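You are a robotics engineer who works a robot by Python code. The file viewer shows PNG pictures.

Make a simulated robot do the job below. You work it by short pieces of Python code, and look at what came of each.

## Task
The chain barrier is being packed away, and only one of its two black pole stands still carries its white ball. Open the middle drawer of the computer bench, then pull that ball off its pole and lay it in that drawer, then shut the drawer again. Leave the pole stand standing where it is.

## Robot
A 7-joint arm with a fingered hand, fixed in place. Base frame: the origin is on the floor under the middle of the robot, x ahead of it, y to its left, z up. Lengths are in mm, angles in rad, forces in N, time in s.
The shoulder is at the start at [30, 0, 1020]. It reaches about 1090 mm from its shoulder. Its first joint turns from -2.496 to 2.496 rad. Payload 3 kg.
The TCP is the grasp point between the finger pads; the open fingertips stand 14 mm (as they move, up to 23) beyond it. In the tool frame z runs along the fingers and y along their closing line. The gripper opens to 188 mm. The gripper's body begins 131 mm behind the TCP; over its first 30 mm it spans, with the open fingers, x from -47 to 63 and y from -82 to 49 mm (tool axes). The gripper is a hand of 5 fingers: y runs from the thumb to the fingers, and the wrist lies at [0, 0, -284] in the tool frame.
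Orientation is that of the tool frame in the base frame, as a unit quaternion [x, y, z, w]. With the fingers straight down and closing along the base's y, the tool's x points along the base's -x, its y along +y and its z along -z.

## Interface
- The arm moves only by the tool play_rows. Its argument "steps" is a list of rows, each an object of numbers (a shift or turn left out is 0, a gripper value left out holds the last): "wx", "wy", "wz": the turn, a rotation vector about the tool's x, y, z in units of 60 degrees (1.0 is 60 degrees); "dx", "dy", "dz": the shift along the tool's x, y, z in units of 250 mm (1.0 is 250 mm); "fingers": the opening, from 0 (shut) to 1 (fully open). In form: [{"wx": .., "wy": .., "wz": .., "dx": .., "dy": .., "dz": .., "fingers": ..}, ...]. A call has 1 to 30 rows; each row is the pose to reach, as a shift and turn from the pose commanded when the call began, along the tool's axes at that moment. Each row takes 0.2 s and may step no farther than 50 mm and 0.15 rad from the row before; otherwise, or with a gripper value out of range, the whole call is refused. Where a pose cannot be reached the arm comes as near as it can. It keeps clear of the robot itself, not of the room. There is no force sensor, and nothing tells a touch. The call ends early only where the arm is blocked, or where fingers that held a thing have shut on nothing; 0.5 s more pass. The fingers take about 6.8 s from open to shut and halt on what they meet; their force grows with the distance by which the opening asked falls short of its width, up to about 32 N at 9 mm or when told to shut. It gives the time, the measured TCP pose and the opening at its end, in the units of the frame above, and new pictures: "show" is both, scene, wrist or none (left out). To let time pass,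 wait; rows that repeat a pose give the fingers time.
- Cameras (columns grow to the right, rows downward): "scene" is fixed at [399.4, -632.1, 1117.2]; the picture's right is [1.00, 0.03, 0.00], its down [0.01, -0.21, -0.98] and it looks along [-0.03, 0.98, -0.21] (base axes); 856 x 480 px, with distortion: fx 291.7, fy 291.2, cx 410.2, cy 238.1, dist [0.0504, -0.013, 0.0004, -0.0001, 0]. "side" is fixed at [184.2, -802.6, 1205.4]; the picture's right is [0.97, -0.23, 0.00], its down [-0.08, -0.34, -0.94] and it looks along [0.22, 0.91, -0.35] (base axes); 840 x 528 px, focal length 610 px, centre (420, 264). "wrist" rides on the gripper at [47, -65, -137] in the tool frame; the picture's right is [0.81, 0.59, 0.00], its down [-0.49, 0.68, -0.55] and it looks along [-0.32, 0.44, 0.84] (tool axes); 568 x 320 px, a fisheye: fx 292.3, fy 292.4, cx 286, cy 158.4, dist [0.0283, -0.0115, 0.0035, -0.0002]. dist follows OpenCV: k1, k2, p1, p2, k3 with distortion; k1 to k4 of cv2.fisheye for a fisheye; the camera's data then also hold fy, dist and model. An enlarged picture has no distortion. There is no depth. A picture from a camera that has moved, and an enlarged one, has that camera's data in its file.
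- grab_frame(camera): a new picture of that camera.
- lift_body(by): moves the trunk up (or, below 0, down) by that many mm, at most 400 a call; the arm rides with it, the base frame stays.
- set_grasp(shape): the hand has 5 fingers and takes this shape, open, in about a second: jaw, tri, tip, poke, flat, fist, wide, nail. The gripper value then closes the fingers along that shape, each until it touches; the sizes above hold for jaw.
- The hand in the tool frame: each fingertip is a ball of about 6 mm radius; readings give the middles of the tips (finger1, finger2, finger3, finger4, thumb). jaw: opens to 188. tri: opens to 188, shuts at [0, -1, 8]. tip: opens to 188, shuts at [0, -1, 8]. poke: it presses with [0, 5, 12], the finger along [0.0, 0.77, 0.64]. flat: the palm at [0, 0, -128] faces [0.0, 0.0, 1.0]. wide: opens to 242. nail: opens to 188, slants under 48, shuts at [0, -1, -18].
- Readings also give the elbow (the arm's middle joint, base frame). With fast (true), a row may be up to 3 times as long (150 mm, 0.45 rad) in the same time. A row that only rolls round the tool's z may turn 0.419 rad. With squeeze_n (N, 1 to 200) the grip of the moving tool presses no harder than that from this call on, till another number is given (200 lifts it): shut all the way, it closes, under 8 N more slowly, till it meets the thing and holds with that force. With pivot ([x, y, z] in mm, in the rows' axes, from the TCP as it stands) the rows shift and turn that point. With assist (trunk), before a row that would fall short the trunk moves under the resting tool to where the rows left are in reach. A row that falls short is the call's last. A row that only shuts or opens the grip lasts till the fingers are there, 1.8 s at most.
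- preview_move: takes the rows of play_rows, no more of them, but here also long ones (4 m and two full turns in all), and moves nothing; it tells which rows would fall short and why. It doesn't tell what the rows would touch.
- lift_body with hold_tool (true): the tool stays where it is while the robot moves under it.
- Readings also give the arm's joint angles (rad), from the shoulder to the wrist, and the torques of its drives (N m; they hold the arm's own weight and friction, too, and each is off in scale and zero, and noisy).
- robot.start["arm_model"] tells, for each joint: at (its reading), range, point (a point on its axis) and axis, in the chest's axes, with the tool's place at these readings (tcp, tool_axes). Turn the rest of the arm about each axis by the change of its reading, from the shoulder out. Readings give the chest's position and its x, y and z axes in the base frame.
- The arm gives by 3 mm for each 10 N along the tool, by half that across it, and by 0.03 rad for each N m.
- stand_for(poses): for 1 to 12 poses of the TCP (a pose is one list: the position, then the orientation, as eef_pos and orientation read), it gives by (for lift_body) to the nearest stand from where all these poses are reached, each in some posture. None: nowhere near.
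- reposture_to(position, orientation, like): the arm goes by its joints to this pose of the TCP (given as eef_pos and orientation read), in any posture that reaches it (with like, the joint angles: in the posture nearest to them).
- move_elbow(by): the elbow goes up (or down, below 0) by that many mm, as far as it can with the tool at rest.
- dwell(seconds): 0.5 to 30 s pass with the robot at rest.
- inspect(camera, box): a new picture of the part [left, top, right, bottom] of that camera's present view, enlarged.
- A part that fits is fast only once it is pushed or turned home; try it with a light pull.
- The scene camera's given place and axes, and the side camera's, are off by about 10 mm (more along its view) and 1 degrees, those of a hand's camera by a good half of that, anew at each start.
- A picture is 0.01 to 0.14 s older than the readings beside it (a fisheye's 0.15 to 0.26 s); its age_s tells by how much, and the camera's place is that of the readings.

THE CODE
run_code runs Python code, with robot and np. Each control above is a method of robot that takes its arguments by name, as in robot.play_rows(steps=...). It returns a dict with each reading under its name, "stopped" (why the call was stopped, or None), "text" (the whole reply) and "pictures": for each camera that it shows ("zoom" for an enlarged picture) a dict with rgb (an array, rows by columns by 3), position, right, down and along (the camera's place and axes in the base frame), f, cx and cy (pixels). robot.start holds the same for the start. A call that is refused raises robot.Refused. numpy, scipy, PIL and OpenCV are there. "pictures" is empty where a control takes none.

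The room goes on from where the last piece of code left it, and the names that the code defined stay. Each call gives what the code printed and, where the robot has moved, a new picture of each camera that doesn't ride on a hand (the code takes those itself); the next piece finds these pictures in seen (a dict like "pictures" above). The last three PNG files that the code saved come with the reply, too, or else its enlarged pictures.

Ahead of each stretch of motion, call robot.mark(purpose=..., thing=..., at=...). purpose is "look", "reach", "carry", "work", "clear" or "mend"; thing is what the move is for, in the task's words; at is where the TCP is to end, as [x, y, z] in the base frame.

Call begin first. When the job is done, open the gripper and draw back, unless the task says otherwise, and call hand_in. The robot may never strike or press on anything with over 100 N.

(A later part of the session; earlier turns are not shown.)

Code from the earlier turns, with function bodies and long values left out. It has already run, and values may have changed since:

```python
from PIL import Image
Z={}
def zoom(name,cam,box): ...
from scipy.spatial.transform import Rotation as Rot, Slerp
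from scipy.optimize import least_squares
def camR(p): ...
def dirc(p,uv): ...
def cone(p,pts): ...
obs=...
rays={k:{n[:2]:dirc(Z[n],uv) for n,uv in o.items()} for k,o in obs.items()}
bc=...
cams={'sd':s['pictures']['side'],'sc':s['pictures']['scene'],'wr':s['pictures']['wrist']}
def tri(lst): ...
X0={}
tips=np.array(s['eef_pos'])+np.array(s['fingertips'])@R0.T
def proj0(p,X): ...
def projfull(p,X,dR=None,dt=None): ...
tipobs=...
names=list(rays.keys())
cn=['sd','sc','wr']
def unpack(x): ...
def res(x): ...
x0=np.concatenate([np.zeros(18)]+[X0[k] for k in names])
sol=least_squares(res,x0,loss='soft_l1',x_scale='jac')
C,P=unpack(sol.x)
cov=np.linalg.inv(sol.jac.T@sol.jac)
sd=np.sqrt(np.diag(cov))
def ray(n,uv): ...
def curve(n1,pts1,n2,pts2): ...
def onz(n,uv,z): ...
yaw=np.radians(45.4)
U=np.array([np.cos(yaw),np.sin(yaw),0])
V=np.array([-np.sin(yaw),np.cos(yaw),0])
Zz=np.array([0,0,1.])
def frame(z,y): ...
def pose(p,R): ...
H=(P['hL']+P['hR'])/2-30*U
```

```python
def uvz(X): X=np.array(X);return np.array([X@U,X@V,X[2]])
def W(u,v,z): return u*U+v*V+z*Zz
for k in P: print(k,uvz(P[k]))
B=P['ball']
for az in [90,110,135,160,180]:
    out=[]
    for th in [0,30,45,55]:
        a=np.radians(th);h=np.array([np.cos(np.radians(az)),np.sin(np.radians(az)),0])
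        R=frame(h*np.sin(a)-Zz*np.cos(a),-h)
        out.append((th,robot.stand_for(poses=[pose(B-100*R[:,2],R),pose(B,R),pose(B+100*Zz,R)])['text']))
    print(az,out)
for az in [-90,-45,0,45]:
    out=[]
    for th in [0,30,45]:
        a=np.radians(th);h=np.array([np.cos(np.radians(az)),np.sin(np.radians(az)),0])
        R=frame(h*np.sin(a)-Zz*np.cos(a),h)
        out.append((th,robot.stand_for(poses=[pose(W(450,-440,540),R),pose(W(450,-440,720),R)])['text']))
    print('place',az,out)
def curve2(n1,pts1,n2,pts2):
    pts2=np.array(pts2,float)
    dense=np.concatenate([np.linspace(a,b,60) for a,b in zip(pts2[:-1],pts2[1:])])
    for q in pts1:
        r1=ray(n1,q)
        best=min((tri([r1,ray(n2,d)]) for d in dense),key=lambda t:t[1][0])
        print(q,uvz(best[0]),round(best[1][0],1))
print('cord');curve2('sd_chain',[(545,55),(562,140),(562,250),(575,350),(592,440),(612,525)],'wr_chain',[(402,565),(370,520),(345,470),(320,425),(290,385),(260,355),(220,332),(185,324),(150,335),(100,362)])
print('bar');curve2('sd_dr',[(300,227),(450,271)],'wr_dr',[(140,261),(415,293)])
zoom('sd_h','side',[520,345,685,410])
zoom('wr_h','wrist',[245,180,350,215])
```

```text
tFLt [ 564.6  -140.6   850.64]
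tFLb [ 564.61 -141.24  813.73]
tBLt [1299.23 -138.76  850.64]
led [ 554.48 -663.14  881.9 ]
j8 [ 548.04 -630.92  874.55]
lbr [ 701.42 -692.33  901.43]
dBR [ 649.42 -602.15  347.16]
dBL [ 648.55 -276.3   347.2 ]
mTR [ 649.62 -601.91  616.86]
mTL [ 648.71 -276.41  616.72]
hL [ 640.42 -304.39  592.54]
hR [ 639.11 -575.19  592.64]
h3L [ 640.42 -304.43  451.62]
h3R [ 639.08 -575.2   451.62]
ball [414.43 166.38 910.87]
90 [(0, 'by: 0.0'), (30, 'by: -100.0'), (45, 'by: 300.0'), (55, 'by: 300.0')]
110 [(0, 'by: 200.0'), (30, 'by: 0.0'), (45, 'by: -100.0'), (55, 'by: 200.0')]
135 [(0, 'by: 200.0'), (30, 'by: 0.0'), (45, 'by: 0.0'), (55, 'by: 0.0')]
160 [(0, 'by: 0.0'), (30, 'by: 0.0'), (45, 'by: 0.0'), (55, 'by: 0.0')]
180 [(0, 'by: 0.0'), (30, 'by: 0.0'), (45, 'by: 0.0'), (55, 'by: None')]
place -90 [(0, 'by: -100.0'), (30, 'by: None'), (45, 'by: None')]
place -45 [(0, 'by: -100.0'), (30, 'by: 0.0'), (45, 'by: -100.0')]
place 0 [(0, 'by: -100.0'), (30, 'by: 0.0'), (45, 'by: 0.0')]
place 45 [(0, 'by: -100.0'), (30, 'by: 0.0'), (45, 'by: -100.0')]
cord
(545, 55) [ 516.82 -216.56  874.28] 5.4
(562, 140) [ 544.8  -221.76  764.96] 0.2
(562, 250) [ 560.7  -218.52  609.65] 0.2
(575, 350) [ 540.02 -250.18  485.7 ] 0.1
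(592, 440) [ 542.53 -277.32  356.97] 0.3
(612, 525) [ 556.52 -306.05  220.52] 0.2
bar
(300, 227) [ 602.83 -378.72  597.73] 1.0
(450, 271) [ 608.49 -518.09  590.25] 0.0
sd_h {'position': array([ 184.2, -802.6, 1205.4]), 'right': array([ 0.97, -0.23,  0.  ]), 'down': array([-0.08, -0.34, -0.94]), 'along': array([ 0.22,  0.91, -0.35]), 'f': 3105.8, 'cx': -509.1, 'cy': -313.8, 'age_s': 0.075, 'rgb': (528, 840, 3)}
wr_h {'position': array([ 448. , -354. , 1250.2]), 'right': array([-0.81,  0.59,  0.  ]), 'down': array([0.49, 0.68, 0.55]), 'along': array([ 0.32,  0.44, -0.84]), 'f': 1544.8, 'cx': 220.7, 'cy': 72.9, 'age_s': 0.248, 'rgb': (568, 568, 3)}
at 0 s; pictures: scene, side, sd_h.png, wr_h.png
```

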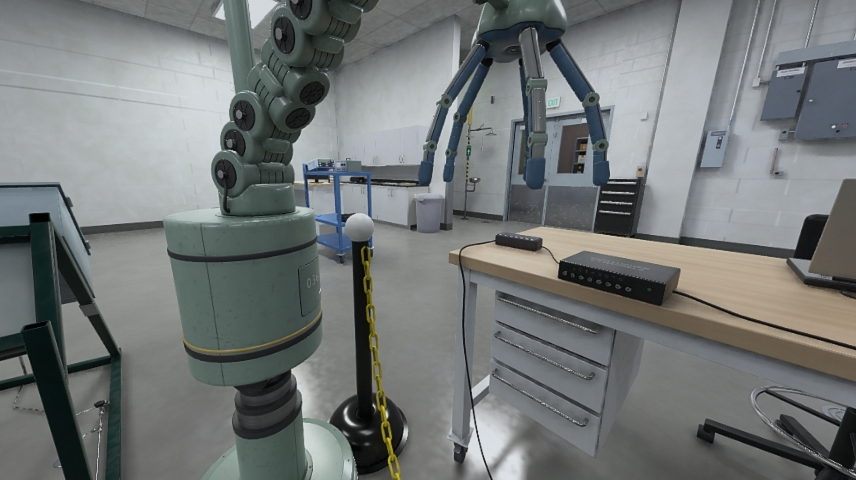

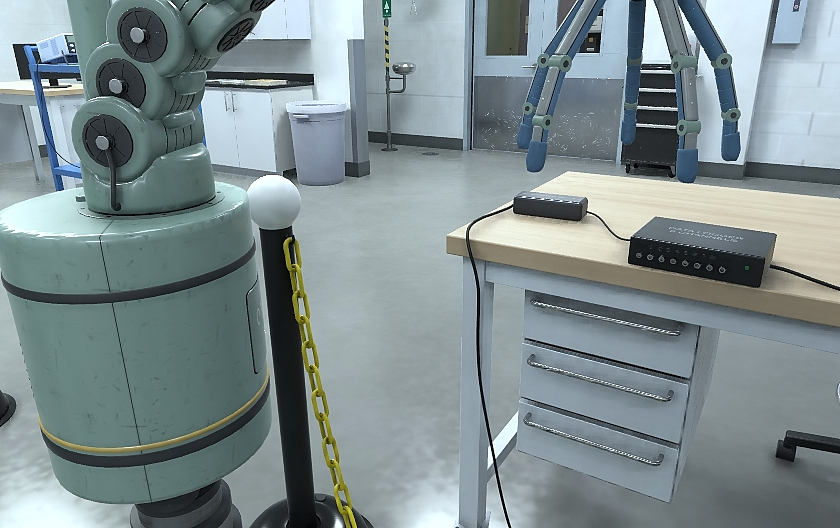

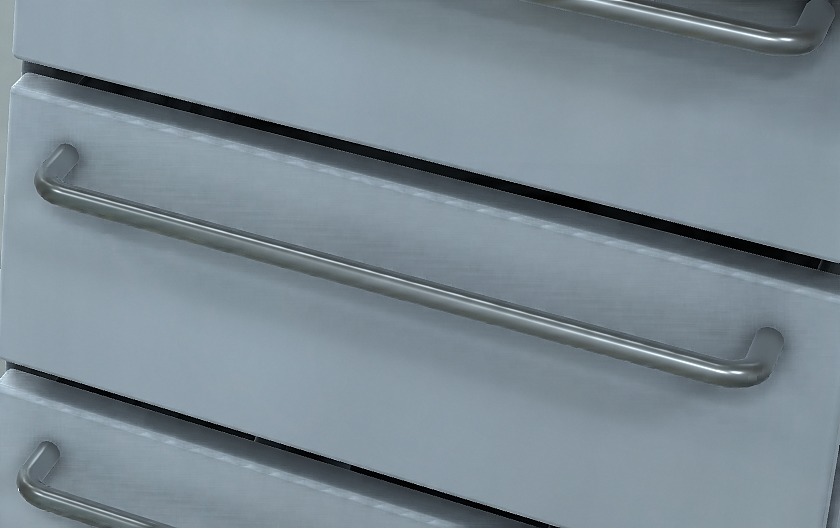

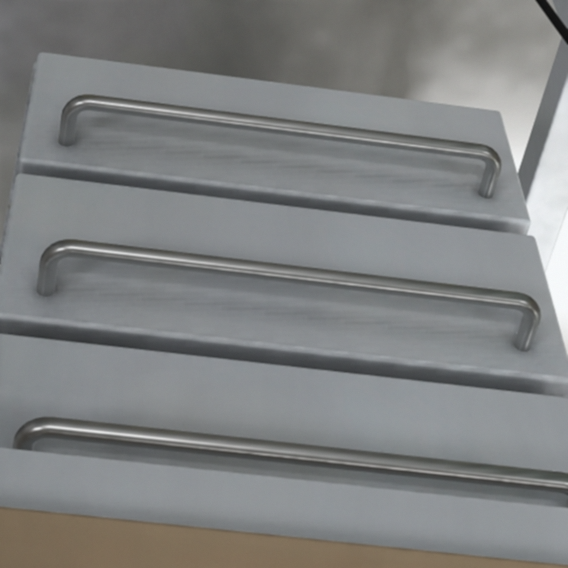

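```python
def Rp(pitch):
    a=np.radians(pitch);return frame(U*np.cos(a)-Zz*np.sin(a),Zz)
H=W(607,-440,593)
for pt in [18,22,26,30]: print(pt,robot.stand_for(poses=[pose(H+15*U-10*Zz,Rp(pt)),pose(H-330*U,Rp(pt))])['text'])
st={}
def upd(r,show=True):
    st['r']=r;st['p']=np.array(r['eef_pos']);st['R']=Rot.from_quat(r['orientation']).as_matrix()
    if show: print(r['text']);print('uvz',uvz(st['p']))
    return r
def rows_from(poses,fing=None,base=None):
    p0,R0_=base if base is not None else (cmd['p'],cmd['R'])
    rows=[]
    for i,(p,R) in enumerate(poses):
        d=R0_.T@(p-p0)/250;w=Rot.from_matrix(R0_.T@R).as_rotvec()/(np.pi/3)
        row=dict(dx=d[0],dy=d[1],dz=d[2],wx=w[0],wy=w[1],wz=w[2])
        if fing is not None:
            f=fing[i] if hasattr(fing,'__len__') else fing
            if f is not None: row['fingers']=f
        rows.append({k:float(v) for k,v in row.items()})
    return rows
def bez(ctrl,t):
    c=np.array(ctrl,float)
    while len(c)>1: c=c[:-1]*(1-t)+c[1:]*t
    return c[0]
def timed(fn,vmax=40,wmax=0.12,n=None,ramp=3):
    ts=np.linspace(0,1,301);ps=[fn(t) for t in ts]
    c=[0]
    for (p1,R1),(p2,R2) in zip(ps[:-1],ps[1:]):
        c.append(c[-1]+max(np.linalg.norm(p2-p1)/vmax,Rot.from_matrix(R1.T@R2).magnitude()/wmax,1e-9))
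    c=np.array(c)
    if n is None: n=int(np.ceil(c[-1]+ramp-1))
    k=np.arange(1,n+1);v=np.minimum(1,np.minimum(k,n+1-k)/ramp);sv=np.cumsum(v)/v.sum()
    return [fn(t) for t in np.interp(sv*c[-1],c,ts)]
def slerp(Ra,Rb,t): return Ra@Rot.from_rotvec(Rot.from_matrix(Ra.T@Rb).as_rotvec()*np.clip(t,0,1)).as_matrix()
def play(poses,fing=None,**kw):
    r=robot.play_rows(steps=rows_from(poses,fing),**kw)
    upd(r)
    if r['stopped'] is None: cmd['p'],cmd['R']=poses[-1]
    else: cmd['p'],cmd['R']=st['p'],st['R']
    print('stopped',r['stopped'],'err',uvz(st['p']-poses[-1][0]))
    return r
robot.mark(purpose='reach',thing='handle of the middle drawer',at=[float(a) for a in H])
upd(robot.set_grasp(shape='tri'))
upd(robot.lift_body(by=-100))
cmd={'p':st['p'].copy(),'R':st['R'].copy()}
RH=Rp(25)
pre=H-95*RH[:,2]
p0=cmd['p'];Rs=cmd['R']
path=timed(lambda t:(bez([p0,pre-200*RH[:,2],pre],t),slerp(Rs,RH,t/0.92)),n=22)
print(robot.preview_move(steps=rows_from(path))['text'])
print(robot.preview_move(steps=rows_from(path+[(H,RH),(H-150*U,RH),(H-340*U,RH)]))['text'])
```

```text
18 by: None
22 by: None
26 by: -100.0
30 by: -100.0
time_s: 0.9
eef_pos: [494.4, -290.0, 1113.5]
orientation: [0.0, 1.0, 0.0, 0.0]
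width: 187.6
shape: tri
fingertips: [[137.0, -43.8, -17.5], [58.5, 80.9, 7.9], [-59.3, 81.1, 7.8], [-132.9, -43.2, -13.7], [-0.3, -100.3, 8.4]]
joint angles: [0.361, 0.288, 0.113, 0.084, -0.157, 0.642, -2.161]
joint torques: [2.26, -13.5, -1.62, -4.31, -0.06, -0.25, -0.27]
elbow: [326.4, -176.3, 1421.4]
trunk travel left (down, up): [-128.0, 362.0]
chest position: [-0.1, -2.0, 1105.1]
chest axes: [[1.0, 0.0, 0.0], [0.0, 1.0, 0.0], [0.0, 0.0, 1.0]]
uvz [ 140.66 -555.65 1113.5 ]
time_s: 2.7
eef_pos: [494.1, -288.4, 1013.7]
orientation: [-0.001, 1.0, 0.0, 0.0]
width: 187.5
shape: tri
fingertips: [[137.8, -45.6, -18.8], [58.5, 80.9, 7.9], [-59.3, 81.1, 7.8], [-135.6, -44.3, -16.1], [-0.3, -100.3, 8.4]]
joint angles: [0.368, 0.286, 0.108, 0.086, -0.152, 0.642, -2.161]
joint torques: [2.27, -13.76, -1.48, -4.93, -0.1, -0.05, -0.32]
elbow: [322.5, -176.8, 1320.8]
trunk travel left (down, up): [-28.0, 462.0]
chest position: [0.1, -0.9, 1004.5]
chest axes: [[1.0, 0.0, 0.0], [0.0, 1.0, 0.0], [0.0, 0.0, 1.0]]
uvz [ 141.59 -554.31 1013.7 ]
every row is in reach
fingertips at the last pose, as now bent (base frame): [[556.0, 131.0, 600.0], [667.0, 131.0, 703.0], [751.0, 48.0, 702.0], [753.0, -59.0, 599.0], [655.0, 35.0, 538.0]]
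every row is in reach
fingertips at the last pose, as now bent (base frame): [[378.0, -49.0, 560.0], [489.0, -50.0, 662.0], [573.0, -133.0, 662.0], [575.0, -240.0, 559.0], [477.0, -146.0, 498.0]]
at 3 s; pictures: scene, side
```

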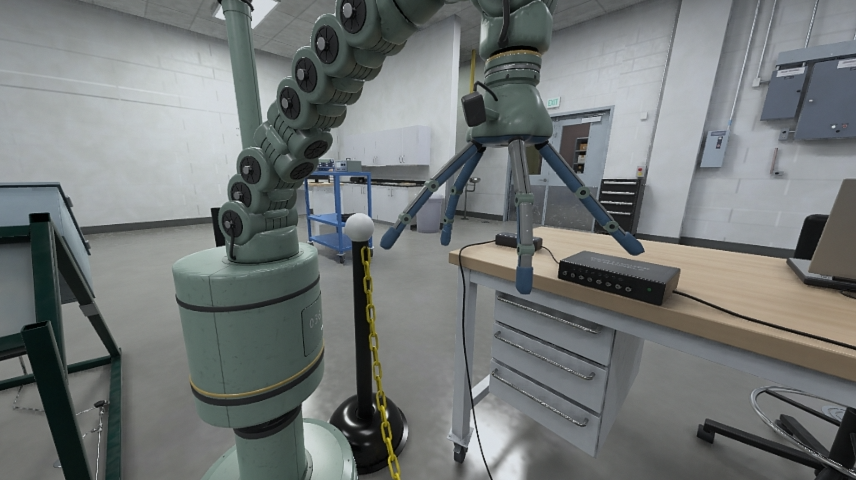

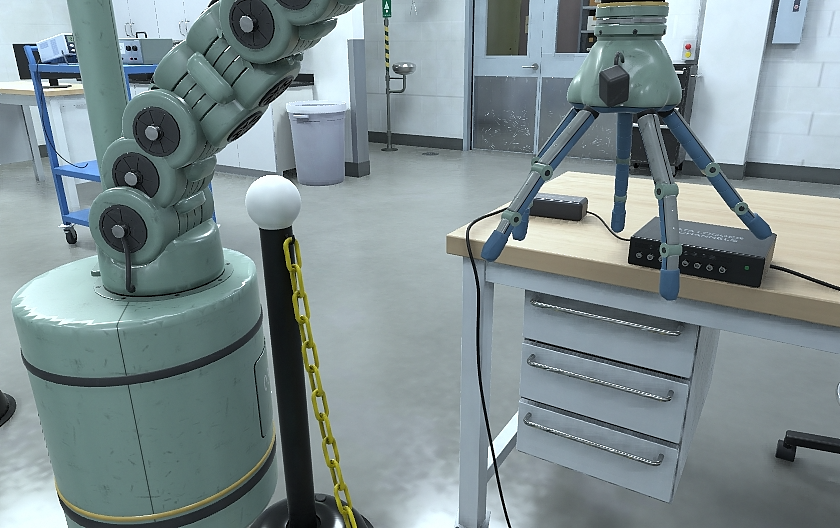

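```python
RH=Rp(28)
pre=H-90*RH[:,2]
path=timed(lambda t:(bez([p0,pre-180*RH[:,2],pre],t),slerp(Rs,RH,t/0.92)),n=24)
print(robot.preview_move(steps=rows_from(path+[(H+15*U,RH),(H-150*U,RH),(H-340*U,RH)]))['text'])
print(np.array([uvz(p) for p,_ in path])[::3])
robot.mark(purpose='reach',thing='handle of the middle drawer',at=[float(a) for a in H])
r=play(path,fing=list(np.linspace(1,0.3,25)[1:]),show='wrist')
Image.fromarray(r['pictures']['wrist']['rgb']).resize((1136,640),Image.LANCZOS).save('w1.png')
Z['w1']=r['pictures']['wrist'];S1=r
```

```text
every row is in reach
fingertips at the last pose, as now bent (base frame): [[377.0, -51.0, 562.0], [491.0, -47.0, 660.0], [575.0, -130.0, 660.0], [574.0, -241.0, 561.0], [473.0, -149.0, 500.0]]
[[ 146.62 -551.79 1007.19]
 [ 187.56 -532.01  955.46]
 [ 235.12 -510.84  898.08]
 [ 284.61 -491.09  841.84]
 [ 336.48 -473.19  787.14]
 [ 391.37 -457.83  734.68]
 [ 449.2  -446.29  686.44]
 [ 505.1  -440.55  648.02]]
time_s: 8.0
eef_pos: [684.2, 64.7, 635.3]
orientation: [0.324, 0.793, 0.477, 0.195]
width: 52.5
shape: tri
fingertips: [[132.5, -42.4, -11.7], [17.1, 23.9, 6.6], [-18.0, 23.5, 7.4], [-135.1, -43.6, -16.7], [-0.6, -29.9, 7.3]]
joint angles: [-0.332, 0.574, 0.468, 0.239, 1.52, 0.389, -2.548]
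joint torques: [1.62, -11.19, 1.56, -3.24, 0.9, 0.62, -0.28]
elbow: [397.3, -89.1, 964.4]
joints allow a turn about the tool's z of: [5.76, -0.698]
trunk travel left (down, up): [-28.0, 462.0]
chest position: [-0.1, 0.5, 1005.9]
chest axes: [[1.0, 0.0, 0.0], [0.0, 1.0, 0.0], [0.0, 0.0, 1.0]]
uvz [ 526.48 -441.74  635.3 ]
stopped None err [-1.05 -1.74  0.05]
at 8 s; pictures: scene, side, w1.png
```

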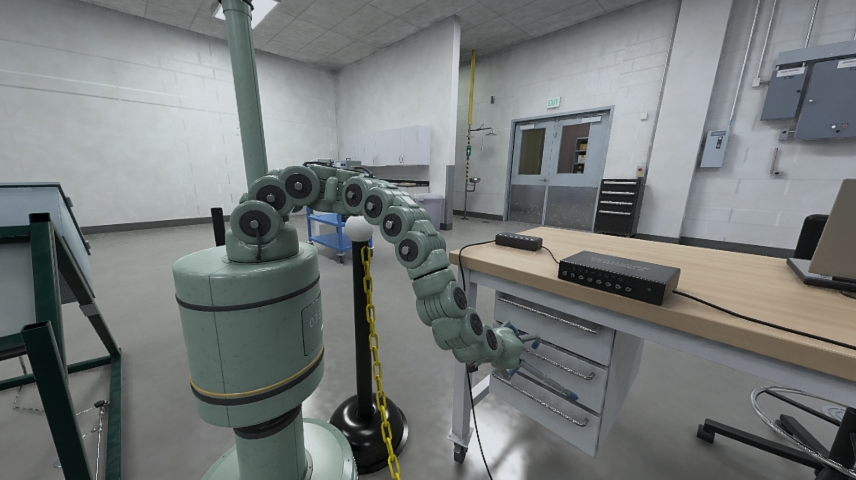

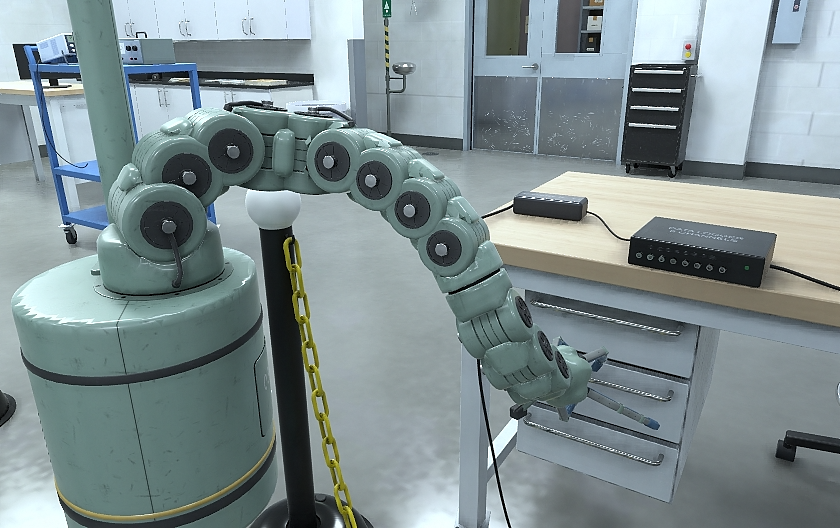

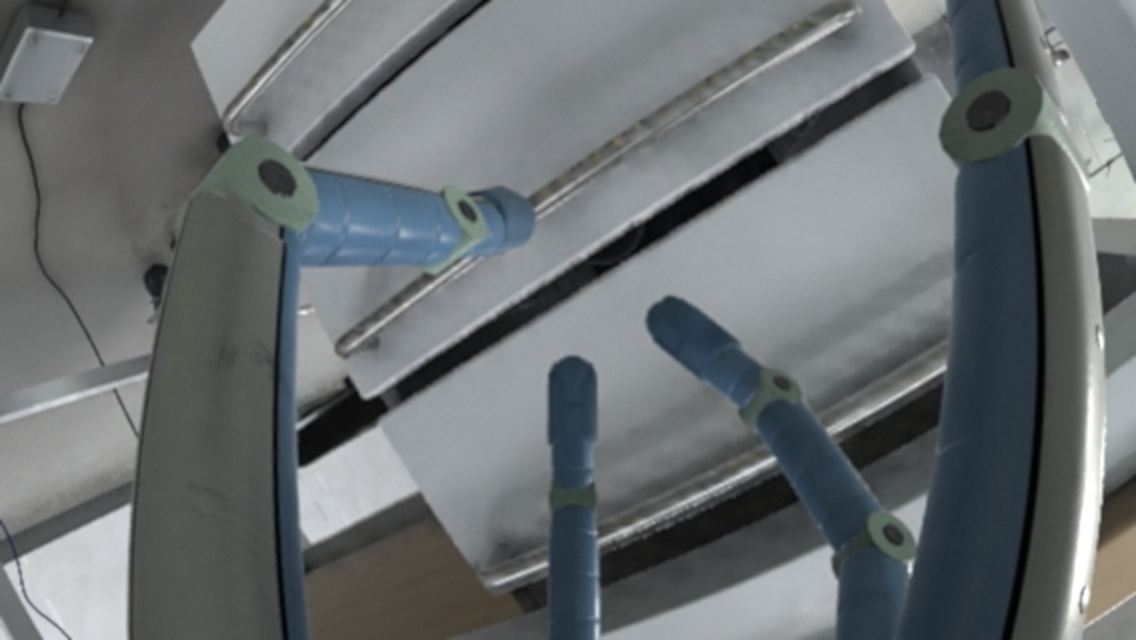

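```python
zoom('w1_L','wrist',[370,0,490,90])
zoom('w1_R','wrist',[140,130,240,230])
zoom('sd_1','side',[540,330,700,450])
for n in ['w1_L','w1_R']:
    print(n,{k:proj0(Z[n],P[k])[0] for k in ['mTL','hL','mTR','hR']})
print(projfull(Z['w1'],np.array([P[k] for k in ['mTL','hL','mTR','hR','dBR','h3R']]+[H]))*2)
tips1=st['p']+np.array(S1['fingertips'])@st['R'].T
print(projfull(Z['w1'],tips1)*2)
print(projfull(Z['sd_1'],tips1,*C['sd']))
```

```text
w1_L {'position': array([543.4,  -9.5, 642.4]), 'right': array([-0.38,  0.76,  0.52]), 'down': array([ 0.24, -0.46,  0.85]), 'along': array([ 0.89,  0.45, -0.  ]), 'f': 894.7, 'cx': -268.8, 'cy': 717.7, 'age_s': 0.238, 'rgb': (568, 568, 3)}
w1_R {'position': array([543.4,  -9.5, 642.4]), 'right': array([-0.38,  0.76,  0.52]), 'down': array([ 0.24, -0.46,  0.85]), 'along': array([ 0.89,  0.45, -0.  ]), 'f': 1439.8, 'cx': 796.2, 'cy': 164.5, 'age_s': 0.238, 'rgb': (568, 568, 3)}
sd_1 {'position': array([ 184.2, -802.6, 1205.4]), 'right': array([ 0.97, -0.23,  0.  ]), 'down': array([-0.08, -0.34, -0.94]), 'along': array([ 0.22,  0.91, -0.35]), 'f': 2684.3, 'cx': -460.0, 'cy': -290.4, 'age_s': 0.065, 'rgb': (528, 840, 3)}
w1_L {'mTL': array([361.79, 217.55]), 'hL': array([208.47, 198.08]), 'mTR': array([-559.81,  816.95]), 'hR': array([-559.31,  729.59])}
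w1_R {'mTL': array([1810.98, -640.37]), 'hL': array([1564.26, -671.69]), 'mTR': array([327.89, 324.22]), 'hR': array([328.69, 183.63])}
[[911.7   47.27]
 [838.87  26.15]
 [388.31 379.47]
 [387.97 324.33]
 [216.55  37.15]
 [281.01 121.51]
 [573.33 177.33]]
[[ 942.44 -115.55]
 [ 663.95  307.25]
 [ 566.5   361.21]
 [ 176.79  430.8 ]
 [ 500.01  200.06]]
[[-79.31 239.85]
 [231.26 156.56]
 [316.46 179.35]
 [576.28 433.36]
 [245.7  297.28]]
at 8 s; pictures: w1_L.png, w1_R.png, sd_1.png
```

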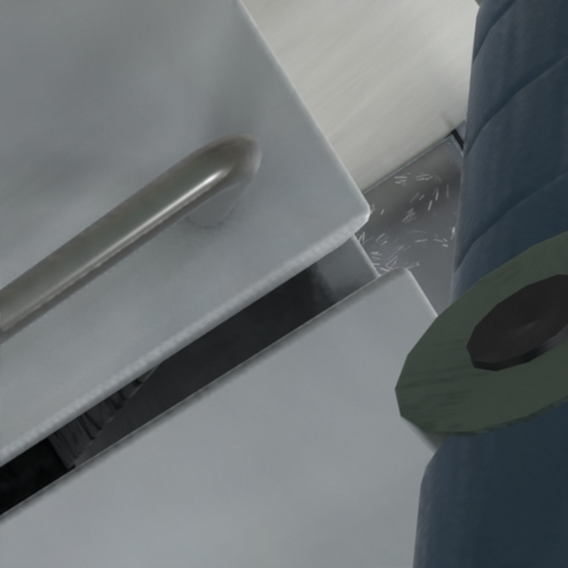

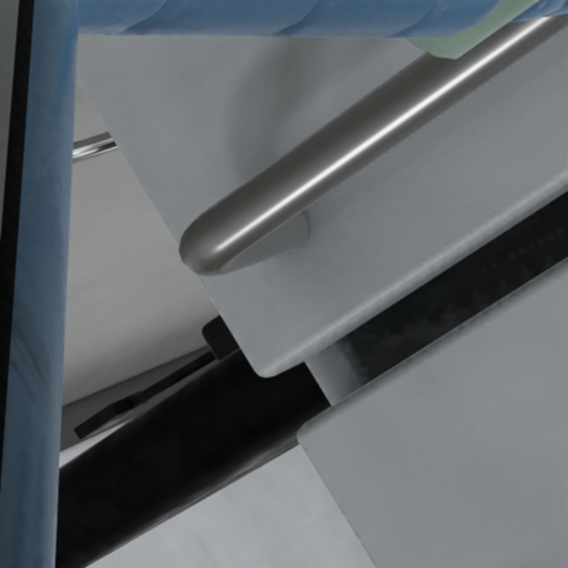

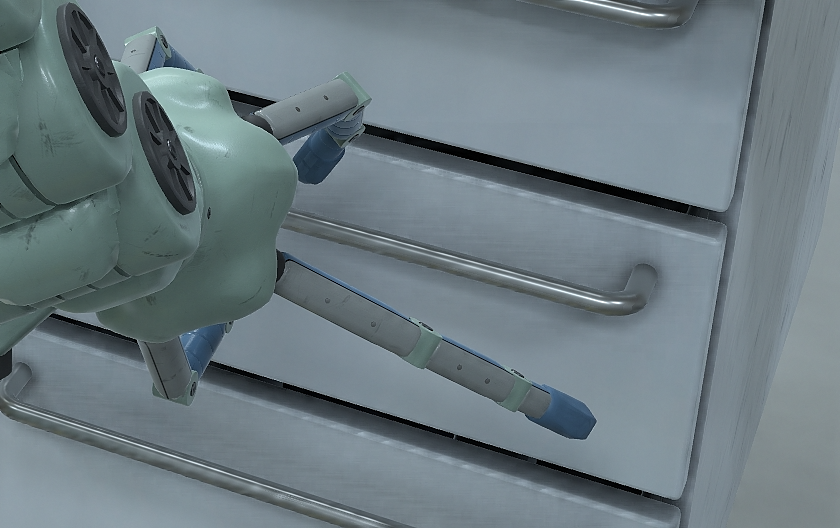

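```python
def camof(n): return 'wr' if n[0]=='w' else n[:2]
O=[(k,n,dirc(Z[n],uv),0.002) for k,o in obs.items() if k!='j1' for n,uv in o.items() if not (k in('hL','hR') and n!='sc_dr')]
O+=[('ball',c+'_ball',bc[c][0],0.0015) for c in cn]
for k,n,uv,sg in [('mTL','w1_L',(370,217),.005),('hL','w1_L',(211,203),.005),('mTR','w1_R',(262,376),.005),('hR','w1_R',(287,228),.005),('dBR','w1',(95,22.5),.005),
 ('hL','sd_h',(67,154),.0015),('hR','sd_h',(769,341),.0015),('hL','wr_h',(523,345),.002),('hR','wr_h',(47,289),.002)]:
    O.append((k,n,dirc(Z[n],uv),sg))
T=[(tips[i],n,dirc(Z[n],uv),{'sd':0.004,'sc':0.007,'wr':0.02}[camof(n)]) for n,i,uv in tipobs]
T+=[(tips1[2],'sd_1',dirc(Z['sd_1'],(312,172)),.003),(tips1[3],'sd_1',dirc(Z['sd_1'],(582,424)),.003)]
T+=[(tips1[i],'w1',dirc(Z['w1'],np.array(uv)/2),.02) for i,uv in [(1,(665,315)),(2,(572,375)),(4,(517,220))]]
BAR=[(n,dirc(Z[n],uv),sg) for n,uv,sg in [('w1_L',(0,312),.005),('w1_L',(150,213),.005),('w1_R',(300,188),.005),('w1_R',(500,50),.005),('sd_h',(150,224),.0015),('sd_h',(650,350),.0015),('wr_h',(120,257),.002),('wr_h',(480,295),.002)]]
def unpack(x):
    C={c:(Rot.from_rotvec(x[6*i:6*i+3]).as_matrix(),x[6*i+3:6*i+6]) for i,c in enumerate(cn)}
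    P={k:x[21+3*i:24+3*i] for i,k in enumerate(names)}
    return C,P,x[18:21]
_cr={}
def campose(n,C):
    p=Z[n];c=camof(n)
    if id(p) not in _cr: _cr[id(p)]=(p,camR(p))
    R=_cr[id(p)][1]
    return p['position']+R@C[c][1],R@C[c][0]
def res(x):
    C,P,(bu,bz,by)=unpack(x);r=[]
    def ang(n,d,X):
        o,R=campose(n,C);v=X-o;return np.cross(R@d,v/np.linalg.norm(v))
    for k,n,d,sg in O: r+=list(ang(n,d,P[k])/sg)
    for X,n,d,sg in T: r+=list(ang(n,d,X)/sg)
    b0=W(bu,-440,bz);bd=V*np.cos(by)-U*np.sin(by);bn=np.cross(bd,Zz)
    for n,d,sg in BAR:
        o,R=campose(n,C);nn=np.cross(b0-o,bd);r.append((R@d)@nn/np.linalg.norm(nn)/sg)
    for i,c in enumerate(cn):
        k=0.6 if c=='wr' else 1
        r+=list(x[6*i:6*i+3]/(0.012*k))+list(x[6*i+3:6*i+6]/(np.array([7,7,14])*k))
    for a,b in [('tFLt','tBLt'),('dBR','dBL'),('mTR','mTL'),('hL','hR'),('h3L','h3R')]: r.append((P[a][2]-P[b][2])/1.)
    for a,b in [('dBR','mTR'),('dBL','mTL'),('hL','h3L'),('hR','h3R')]: r+=list((P[a][:2]-P[b][:2])/1.)
    for a,b in [('mTR','mTL'),('hL','hR'),('hL','mTL'),('hR','mTR')]: r.append((P[a]-P[b])@bn/1.)
    r.append((P['tFLt']-P['tBLt'])@bd/2.);r.append((bz-P['hL'][2])/.7);r.append((bz-P['hR'][2])/.7)
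    return np.array(r)
def solve(x0):
    global sol,C,P,bar
    sol=least_squares(res,x0,loss='soft_l1',x_scale='jac')
    C,P,bar=unpack(sol.x)
    print(sol.cost,np.abs(sol.fun).max())
    for i,c in enumerate(cn): print(c,np.degrees(sol.x[6*i:6*i+3]),sol.x[6*i+3:6*i+6])
    sd=np.sqrt(np.diag(np.linalg.inv(sol.jac.T@sol.jac)))
    print('bar',bar[:2],np.degrees(bar[2]),sd[18:20],np.degrees(sd[20]))
    for i,k in enumerate(names): print(k,P[k],uvz(P[k]),sd[21+3*i:24+3*i])
solve(np.concatenate([np.zeros(18),[607,593,0]]+[P[k] for k in names]))
def ray(n,uv):
    o,R=campose(n,C);return o,R@dirc(Z[n],uv)
def proj(n,X):
    o,R=campose(n,C);p=dict(Z[n]);p['position']=o;p['right'],p['down'],p['along']=R.T
    return projfull(p,X)
print(proj('w1',tips1)*2)
```

```text
26.49940025921348 4.566552147248104
sd [ 0.29 -0.07  0.59] [ 0.71 -1.09  5.06]
sc [-0.54  0.06 -0.25] [ -6.73   7.39 -22.42]
wr [ 0.16 -0.04  0.49] [ 0.03 -3.86  7.72]
bar [602.96 593.3 ] -0.4341230186978548 [2.86 1.7 ] 0.3354046026649255
tFLt [497.89 301.12 848.39] [ 564.   -143.08  848.39] [2.63 7.58 3.72]
tFLb [498.05 300.08 811.92] [ 563.37 -143.92  811.92] [2.65 7.78 4.08]
tBLt [1007.75  809.84  848.24] [1284.22 -148.91  848.24] [ 8.02 14.48  3.84]
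led [861.47 -73.94 879.72] [ 552.24 -665.31  879.72] [3.79 3.47 2.67]
j8 [834.06 -55.81 872.39] [ 545.89 -633.06  872.39] [3.56 3.54 2.69]
lbr [985.45   9.4  898.6 ] [ 698.62 -695.07  898.6 ] [5.7  4.99 3.09]
dBR [875.87  26.38 353.55] [ 633.78 -605.12  353.55] [2.66 1.83 3.08]
dBL [648.34 253.87 353.61] [ 636.   -283.38  353.61] [2.55 2.8  3.1 ]
mTR [875.74  26.54 618.8 ] [ 633.8  -604.92  618.8 ] [2.57 1.71 2.04]
mTL [648.67 253.74 618.46] [ 636.14 -283.71  618.46] [2.37 2.67 1.96]
hL [665.72 236.02 593.23] [ 635.49 -308.29  593.23] [2.35 2.47 1.72]
hR [856.33  44.87 593.08] [ 633.22 -578.23  593.08] [2.42 1.78 1.71]
h3L [665.55 236.1  450.56] [ 635.43 -308.11  450.56] [2.48 2.6  2.72]
h3R [856.18  44.89 450.52] [ 633.13 -578.1   450.52] [2.53 1.94 2.71]
ball [174.68 411.23 909.7 ] [415.46 164.36 909.7 ] [3.78 8.84 3.55]
[[ 960.38 -124.39]
 [ 668.6   321.37]
 [ 567.07  377.71]
 [ 165.77  450.75]
 [ 495.44  211.27]]
at 8 s; pictures: none, as the robot has not moved
```

```python
H=W(603,-443,593.3);print(H)
yaw=np.radians(45.05)
U=np.array([np.cos(yaw),np.sin(yaw),0]);V=np.array([-np.sin(yaw),np.cos(yaw),0])
RH=Rp(28)
G=H+4*RH[:,2]+1*RH[:,1]
p0,Rs=cmd['p'],cmd['R']
path=timed(lambda t:(p0+(G-p0)*t,slerp(Rs,RH,t)),n=6)
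robot.mark(purpose='reach',thing='handle of the middle drawer',at=[float(a) for a in G])
r=play(path+[path[-1]],fing=list(np.linspace(0.3,0.17,7)[1:])+[0],show='wrist')
Image.fromarray(r['pictures']['wrist']['rgb']).resize((1136,640),Image.LANCZOS).save('w2.png')
Z['w2']=r['pictures']['wrist'];S2=r
zoom('sd_2','side',[540,320,700,440])
```

```text
[738.83 118.3  593.3 ]
time_s: 11.3
eef_pos: [742.6, 120.6, 588.6]
orientation: [0.328, 0.793, 0.475, 0.195]
width: 0.0
shape: tri
fingertips: [[129.1, -41.7, -9.0], [4.6, 4.6, 6.5], [-4.3, 5.1, 7.1], [-125.5, -40.7, -8.5], [-0.2, -0.6, 5.1]]
joint angles: [-0.134, 0.637, 0.208, 0.164, 1.759, 0.33, -2.431]
joint torques: [2.96, -26.57, 1.05, -11.38, 1.93, 4.94, -0.18]
elbow: [428.1, -53.2, 906.0]
joints allow a turn about the tool's z of: [5.411, -0.524]
trunk travel left (down, up): [-28.0, 462.0]
chest position: [0.5, 0.9, 1005.9]
chest axes: [[1.0, 0.0, -0.0004], [0.0, 1.0, -0.0001], [0.0004, 0.0001, 1.0]]
uvz [ 609.99 -440.35  588.6 ]
stopped None err [ 0.29 -1.04 -3.71]
sd_2 {'position': array([ 184.2, -802.6, 1205.4]), 'right': array([ 0.97, -0.23,  0.  ]), 'down': array([-0.08, -0.34, -0.94]), 'along': array([ 0.22,  0.91, -0.35]), 'f': 2684.3, 'cx': -460.0, 'cy': -246.4, 'age_s': 0.111, 'rgb': (528, 840, 3)}
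at 11 s; pictures: scene, side, w2.png, sd_2.png
```

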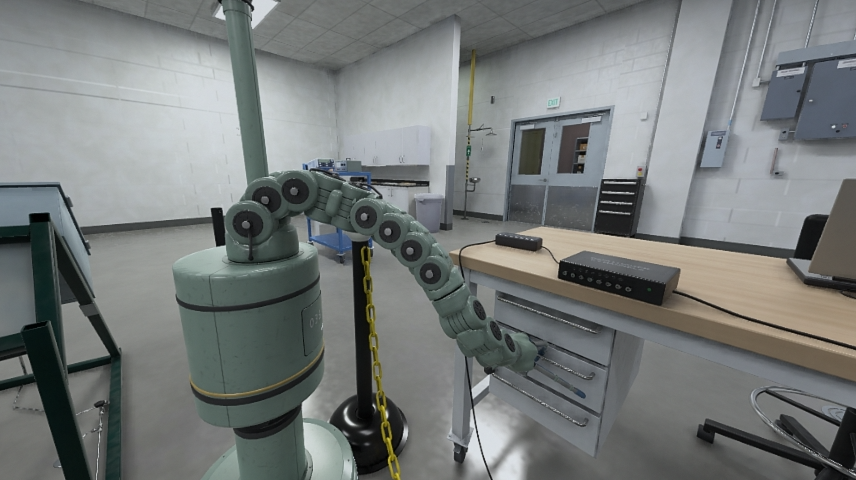

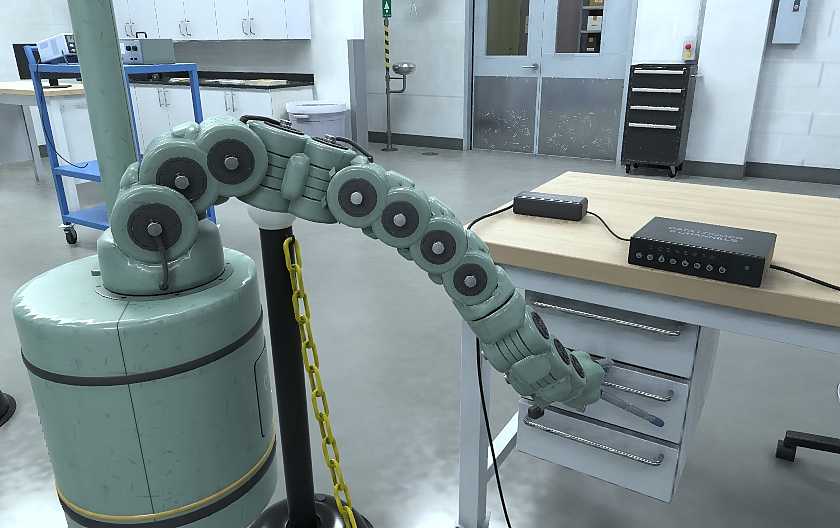

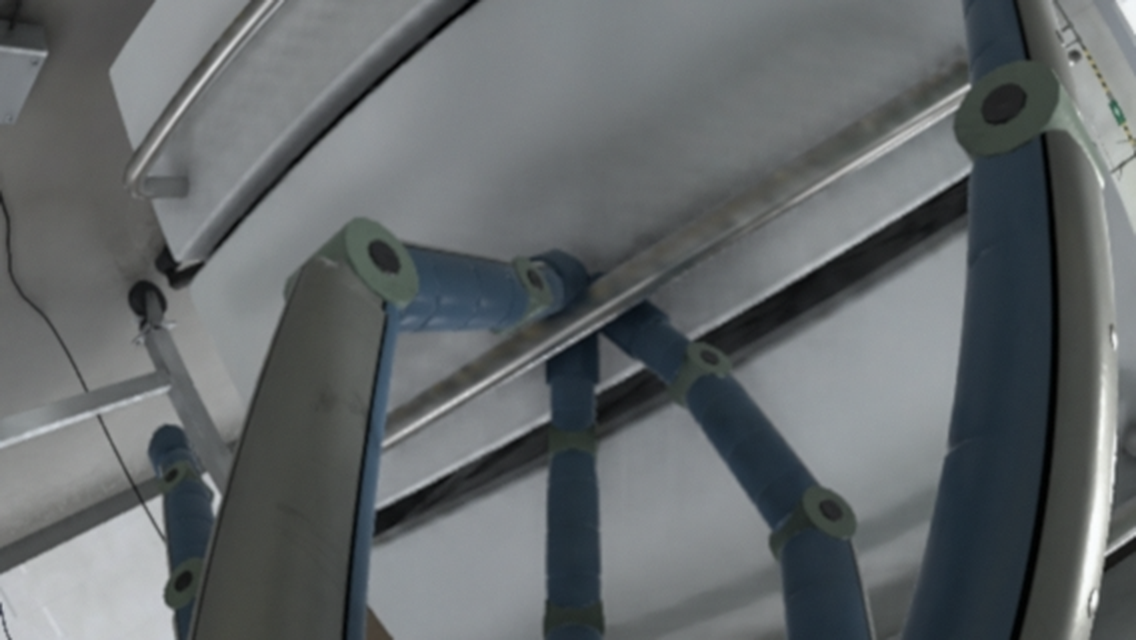

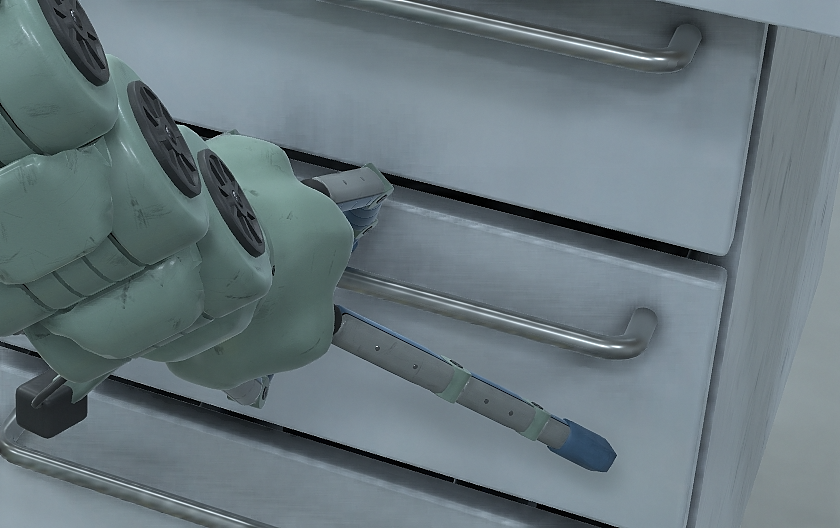

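```python
def onz(n,uv,z):
    o,d=ray(n,uv);return o+d*(z-o[2])/d[2]
def onplane(n,uv,N,c):
    o,d=ray(n,uv);return o+d*(c-o@N)/(d@N)
for k in ['dBR','mTR','mTL','tFLt','ball']: print(k,uvz(P[k]))
print('H',uvz(H))
print(uvz(onz('sc_dr',(613,236),353)),uvz(onplane('sc_dr',(613,236),V,P['dBR']@V)))
print(uvz(onplane('sd_dr',(621,150),V,P['dBR']@V)))
zoom('w2_z','wrist',[230,100,350,200])
print(proj('w2_z',np.array([H-20*V,H,H+20*V])))
zoom('sc_2','scene',[560,320,680,470])
```

```text
dBR [ 637.47 -601.24  353.55]
mTR [ 637.48 -601.03  618.8 ]
mTL [ 637.86 -279.82  618.46]
tFLt [ 564.86 -139.63  848.39]
ball [414.45 166.9  909.7 ]
H [ 605.69 -439.31  593.3 ]
[1183.38 -608.15  353.  ] [1254.35 -601.24  313.53]
[1255.58 -601.24  453.02]
w2_z {'position': array([602.1,  45.5, 596.6]), 'right': array([-0.38,  0.77,  0.52]), 'down': array([ 0.24, -0.46,  0.85]), 'along': array([ 0.89,  0.45, -0.01]), 'f': 1348.2, 'cx': 264.2, 'cy': 324.1, 'age_s': 0.218, 'rgb': (568, 568, 3)}
[[144.38 415.52]
 [286.68 327.43]
 [441.78 231.41]]
sc_2 {'position': array([ 399.4, -632.1, 1117.2]), 'right': array([1.  , 0.03, 0.  ]), 'down': array([ 0.01, -0.21, -0.98]), 'along': array([-0.03,  0.98, -0.21]), 'f': 961.2, 'cx': -240.7, 'cy': -261.2, 'age_s': 0.101, 'rgb': (479, 856, 3)}
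at 11 s; pictures: w2_z.png, sc_2.png
```

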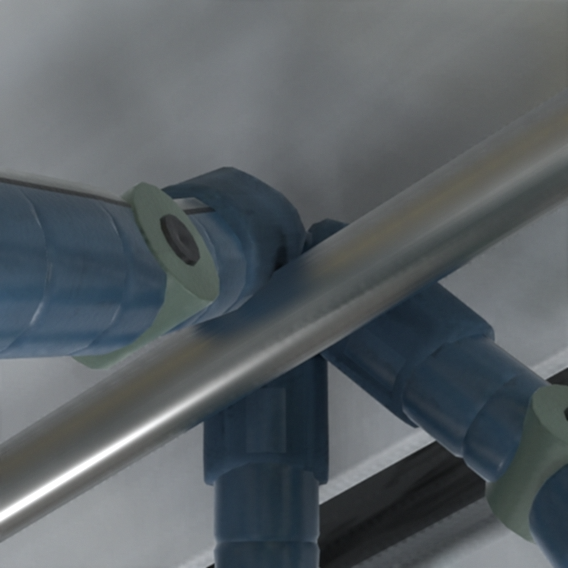

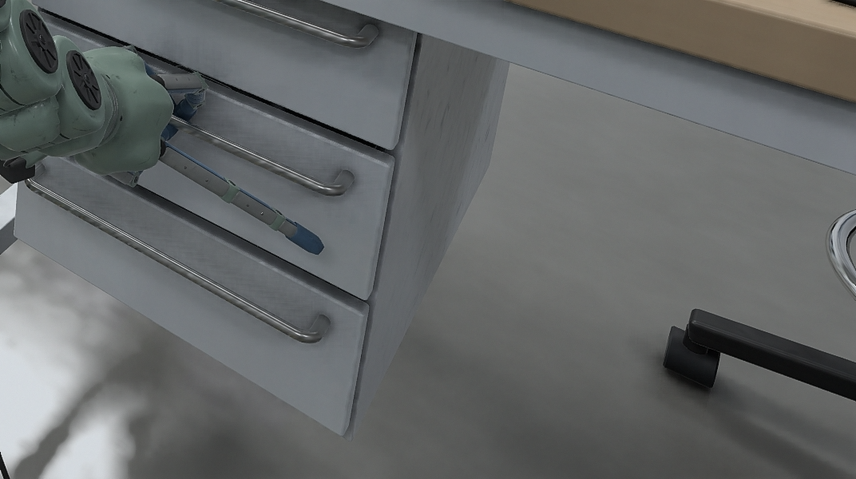

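```python
G0=cmd['p'].copy()
G1=G0-300*U-3*Zz
path=timed(lambda t:(G0-300*t*U-3*Zz*min(1,t*30),RH),n=16,ramp=5)
print(np.array([uvz(p)[0] for p,_ in path]))
pv=robot.preview_move(steps=rows_from(path+[(G1-70*RH[:,2],RH)]))['text'];print(pv)
if pv.startswith('every row'):
    robot.mark(purpose='work',thing='middle drawer',at=[float(a) for a in G1])
    r=play(path,fing=0,show='wrist')
    Image.fromarray(r['pictures']['wrist']['rgb']).resize((1136,640),Image.LANCZOS).save('w3.png')
    Z['w3']=r['pictures']['wrist'];S3=r
```

```text
[604.9  595.11 580.09 560.06 535.03 509.99 484.95 459.92 434.88 409.84 384.81 359.77 339.74 324.72 314.7  309.7 ]
every row is in reach
fingertips at the last pose, as now bent (base frame): [[377.0, -66.0, 589.0], [490.0, -128.0, 623.0], [496.0, -134.0, 623.0], [557.0, -244.0, 589.0], [489.0, -134.0, 618.0]]
time_s: 15.0
eef_pos: [530.5, -92.5, 586.4]
orientation: [0.328, 0.792, 0.475, 0.198]
width: 0.0
shape: tri
fingertips: [[101.7, -33.0, 6.0], [2.6, 5.9, 8.2], [-4.1, 5.2, 8.2], [-103.1, -33.3, 6.2], [-0.1, 0.6, 3.7]]
joint angles: [0.108, 0.606, 0.487, 0.262, 1.223, 0.464, -2.827]
joint torques: [2.41, -20.35, 3.57, -5.07, 1.59, 7.22, -0.26]
elbow: [300.3, -237.5, 933.2]
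joints allow a turn about the tool's z of: [5.934, -0.175]
trunk travel left (down, up): [-28.0, 462.0]
chest position: [0.6, 1.2, 1005.8]
chest axes: [[1.0, 0.0006, -0.0004], [-0.0006, 1.0, -0.0003], [0.0004, 0.0003, 1.0]]
uvz [ 309.33 -440.8   586.4 ]
stopped None err [-0.37 -1.49 -2.91]
at 15 s; pictures: scene, side, w3.png
```

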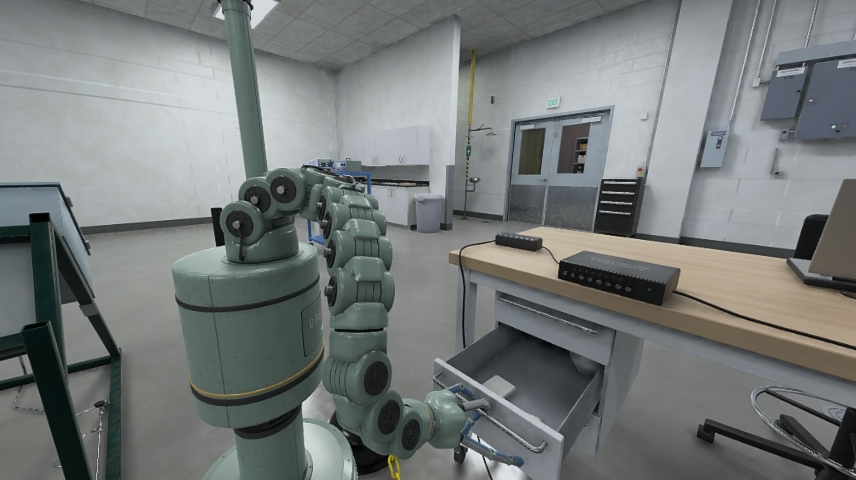

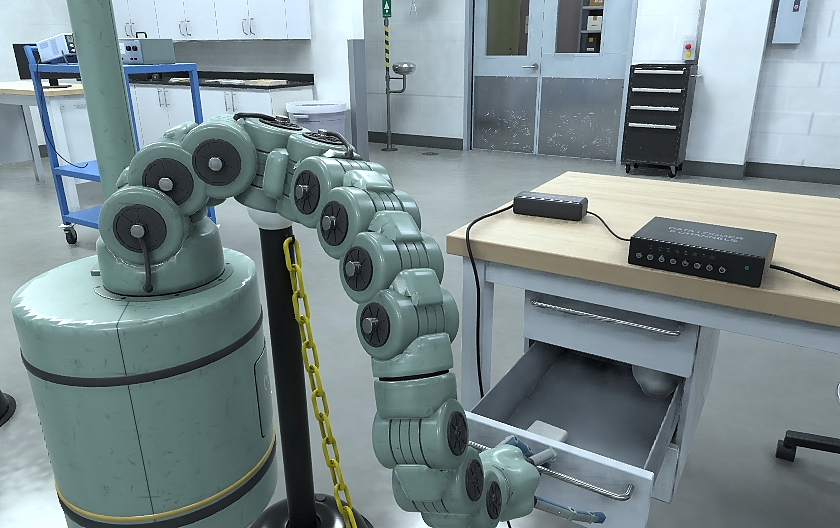

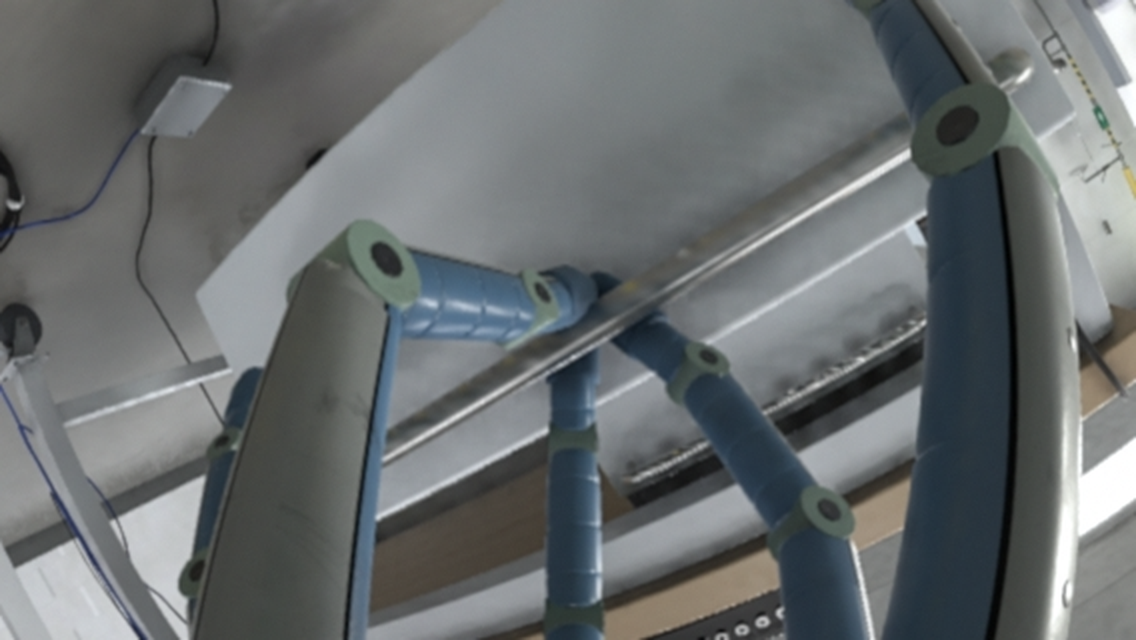

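```python
zoom('sd_3','side',[460,325,710,510])
zoom('sc_3','scene',[425,310,625,480])
zoom('sd_3b','side',[600,340,700,420])
```

```text
sd_3 {'position': array([ 184.2, -802.6, 1205.4]), 'right': array([ 0.97, -0.23,  0.  ]), 'down': array([-0.08, -0.34, -0.94]), 'along': array([ 0.22,  0.91, -0.35]), 'f': 1741.2, 'cx': -50.9, 'cy': -174.1, 'age_s': 0.092, 'rgb': (528, 840, 3)}
sc_3 {'position': array([ 399.4, -632.1, 1117.2]), 'right': array([1.  , 0.03, 0.  ]), 'down': array([ 0.01, -0.21, -0.98]), 'along': array([-0.03,  0.98, -0.21]), 'f': 844.7, 'cx': 103.5, 'cy': -203.4, 'age_s': 0.082, 'rgb': (479, 856, 3)}
sd_3b {'position': array([ 184.2, -802.6, 1205.4]), 'right': array([ 0.97, -0.23,  0.  ]), 'down': array([-0.08, -0.34, -0.94]), 'along': array([ 0.22,  0.91, -0.35]), 'f': 4026.5, 'cx': -1098.0, 'cy': -501.6, 'age_s': 0.092, 'rgb': (528, 840, 3)}
at 15 s; pictures: sd_3.png, sc_3.png, sd_3b.png
```

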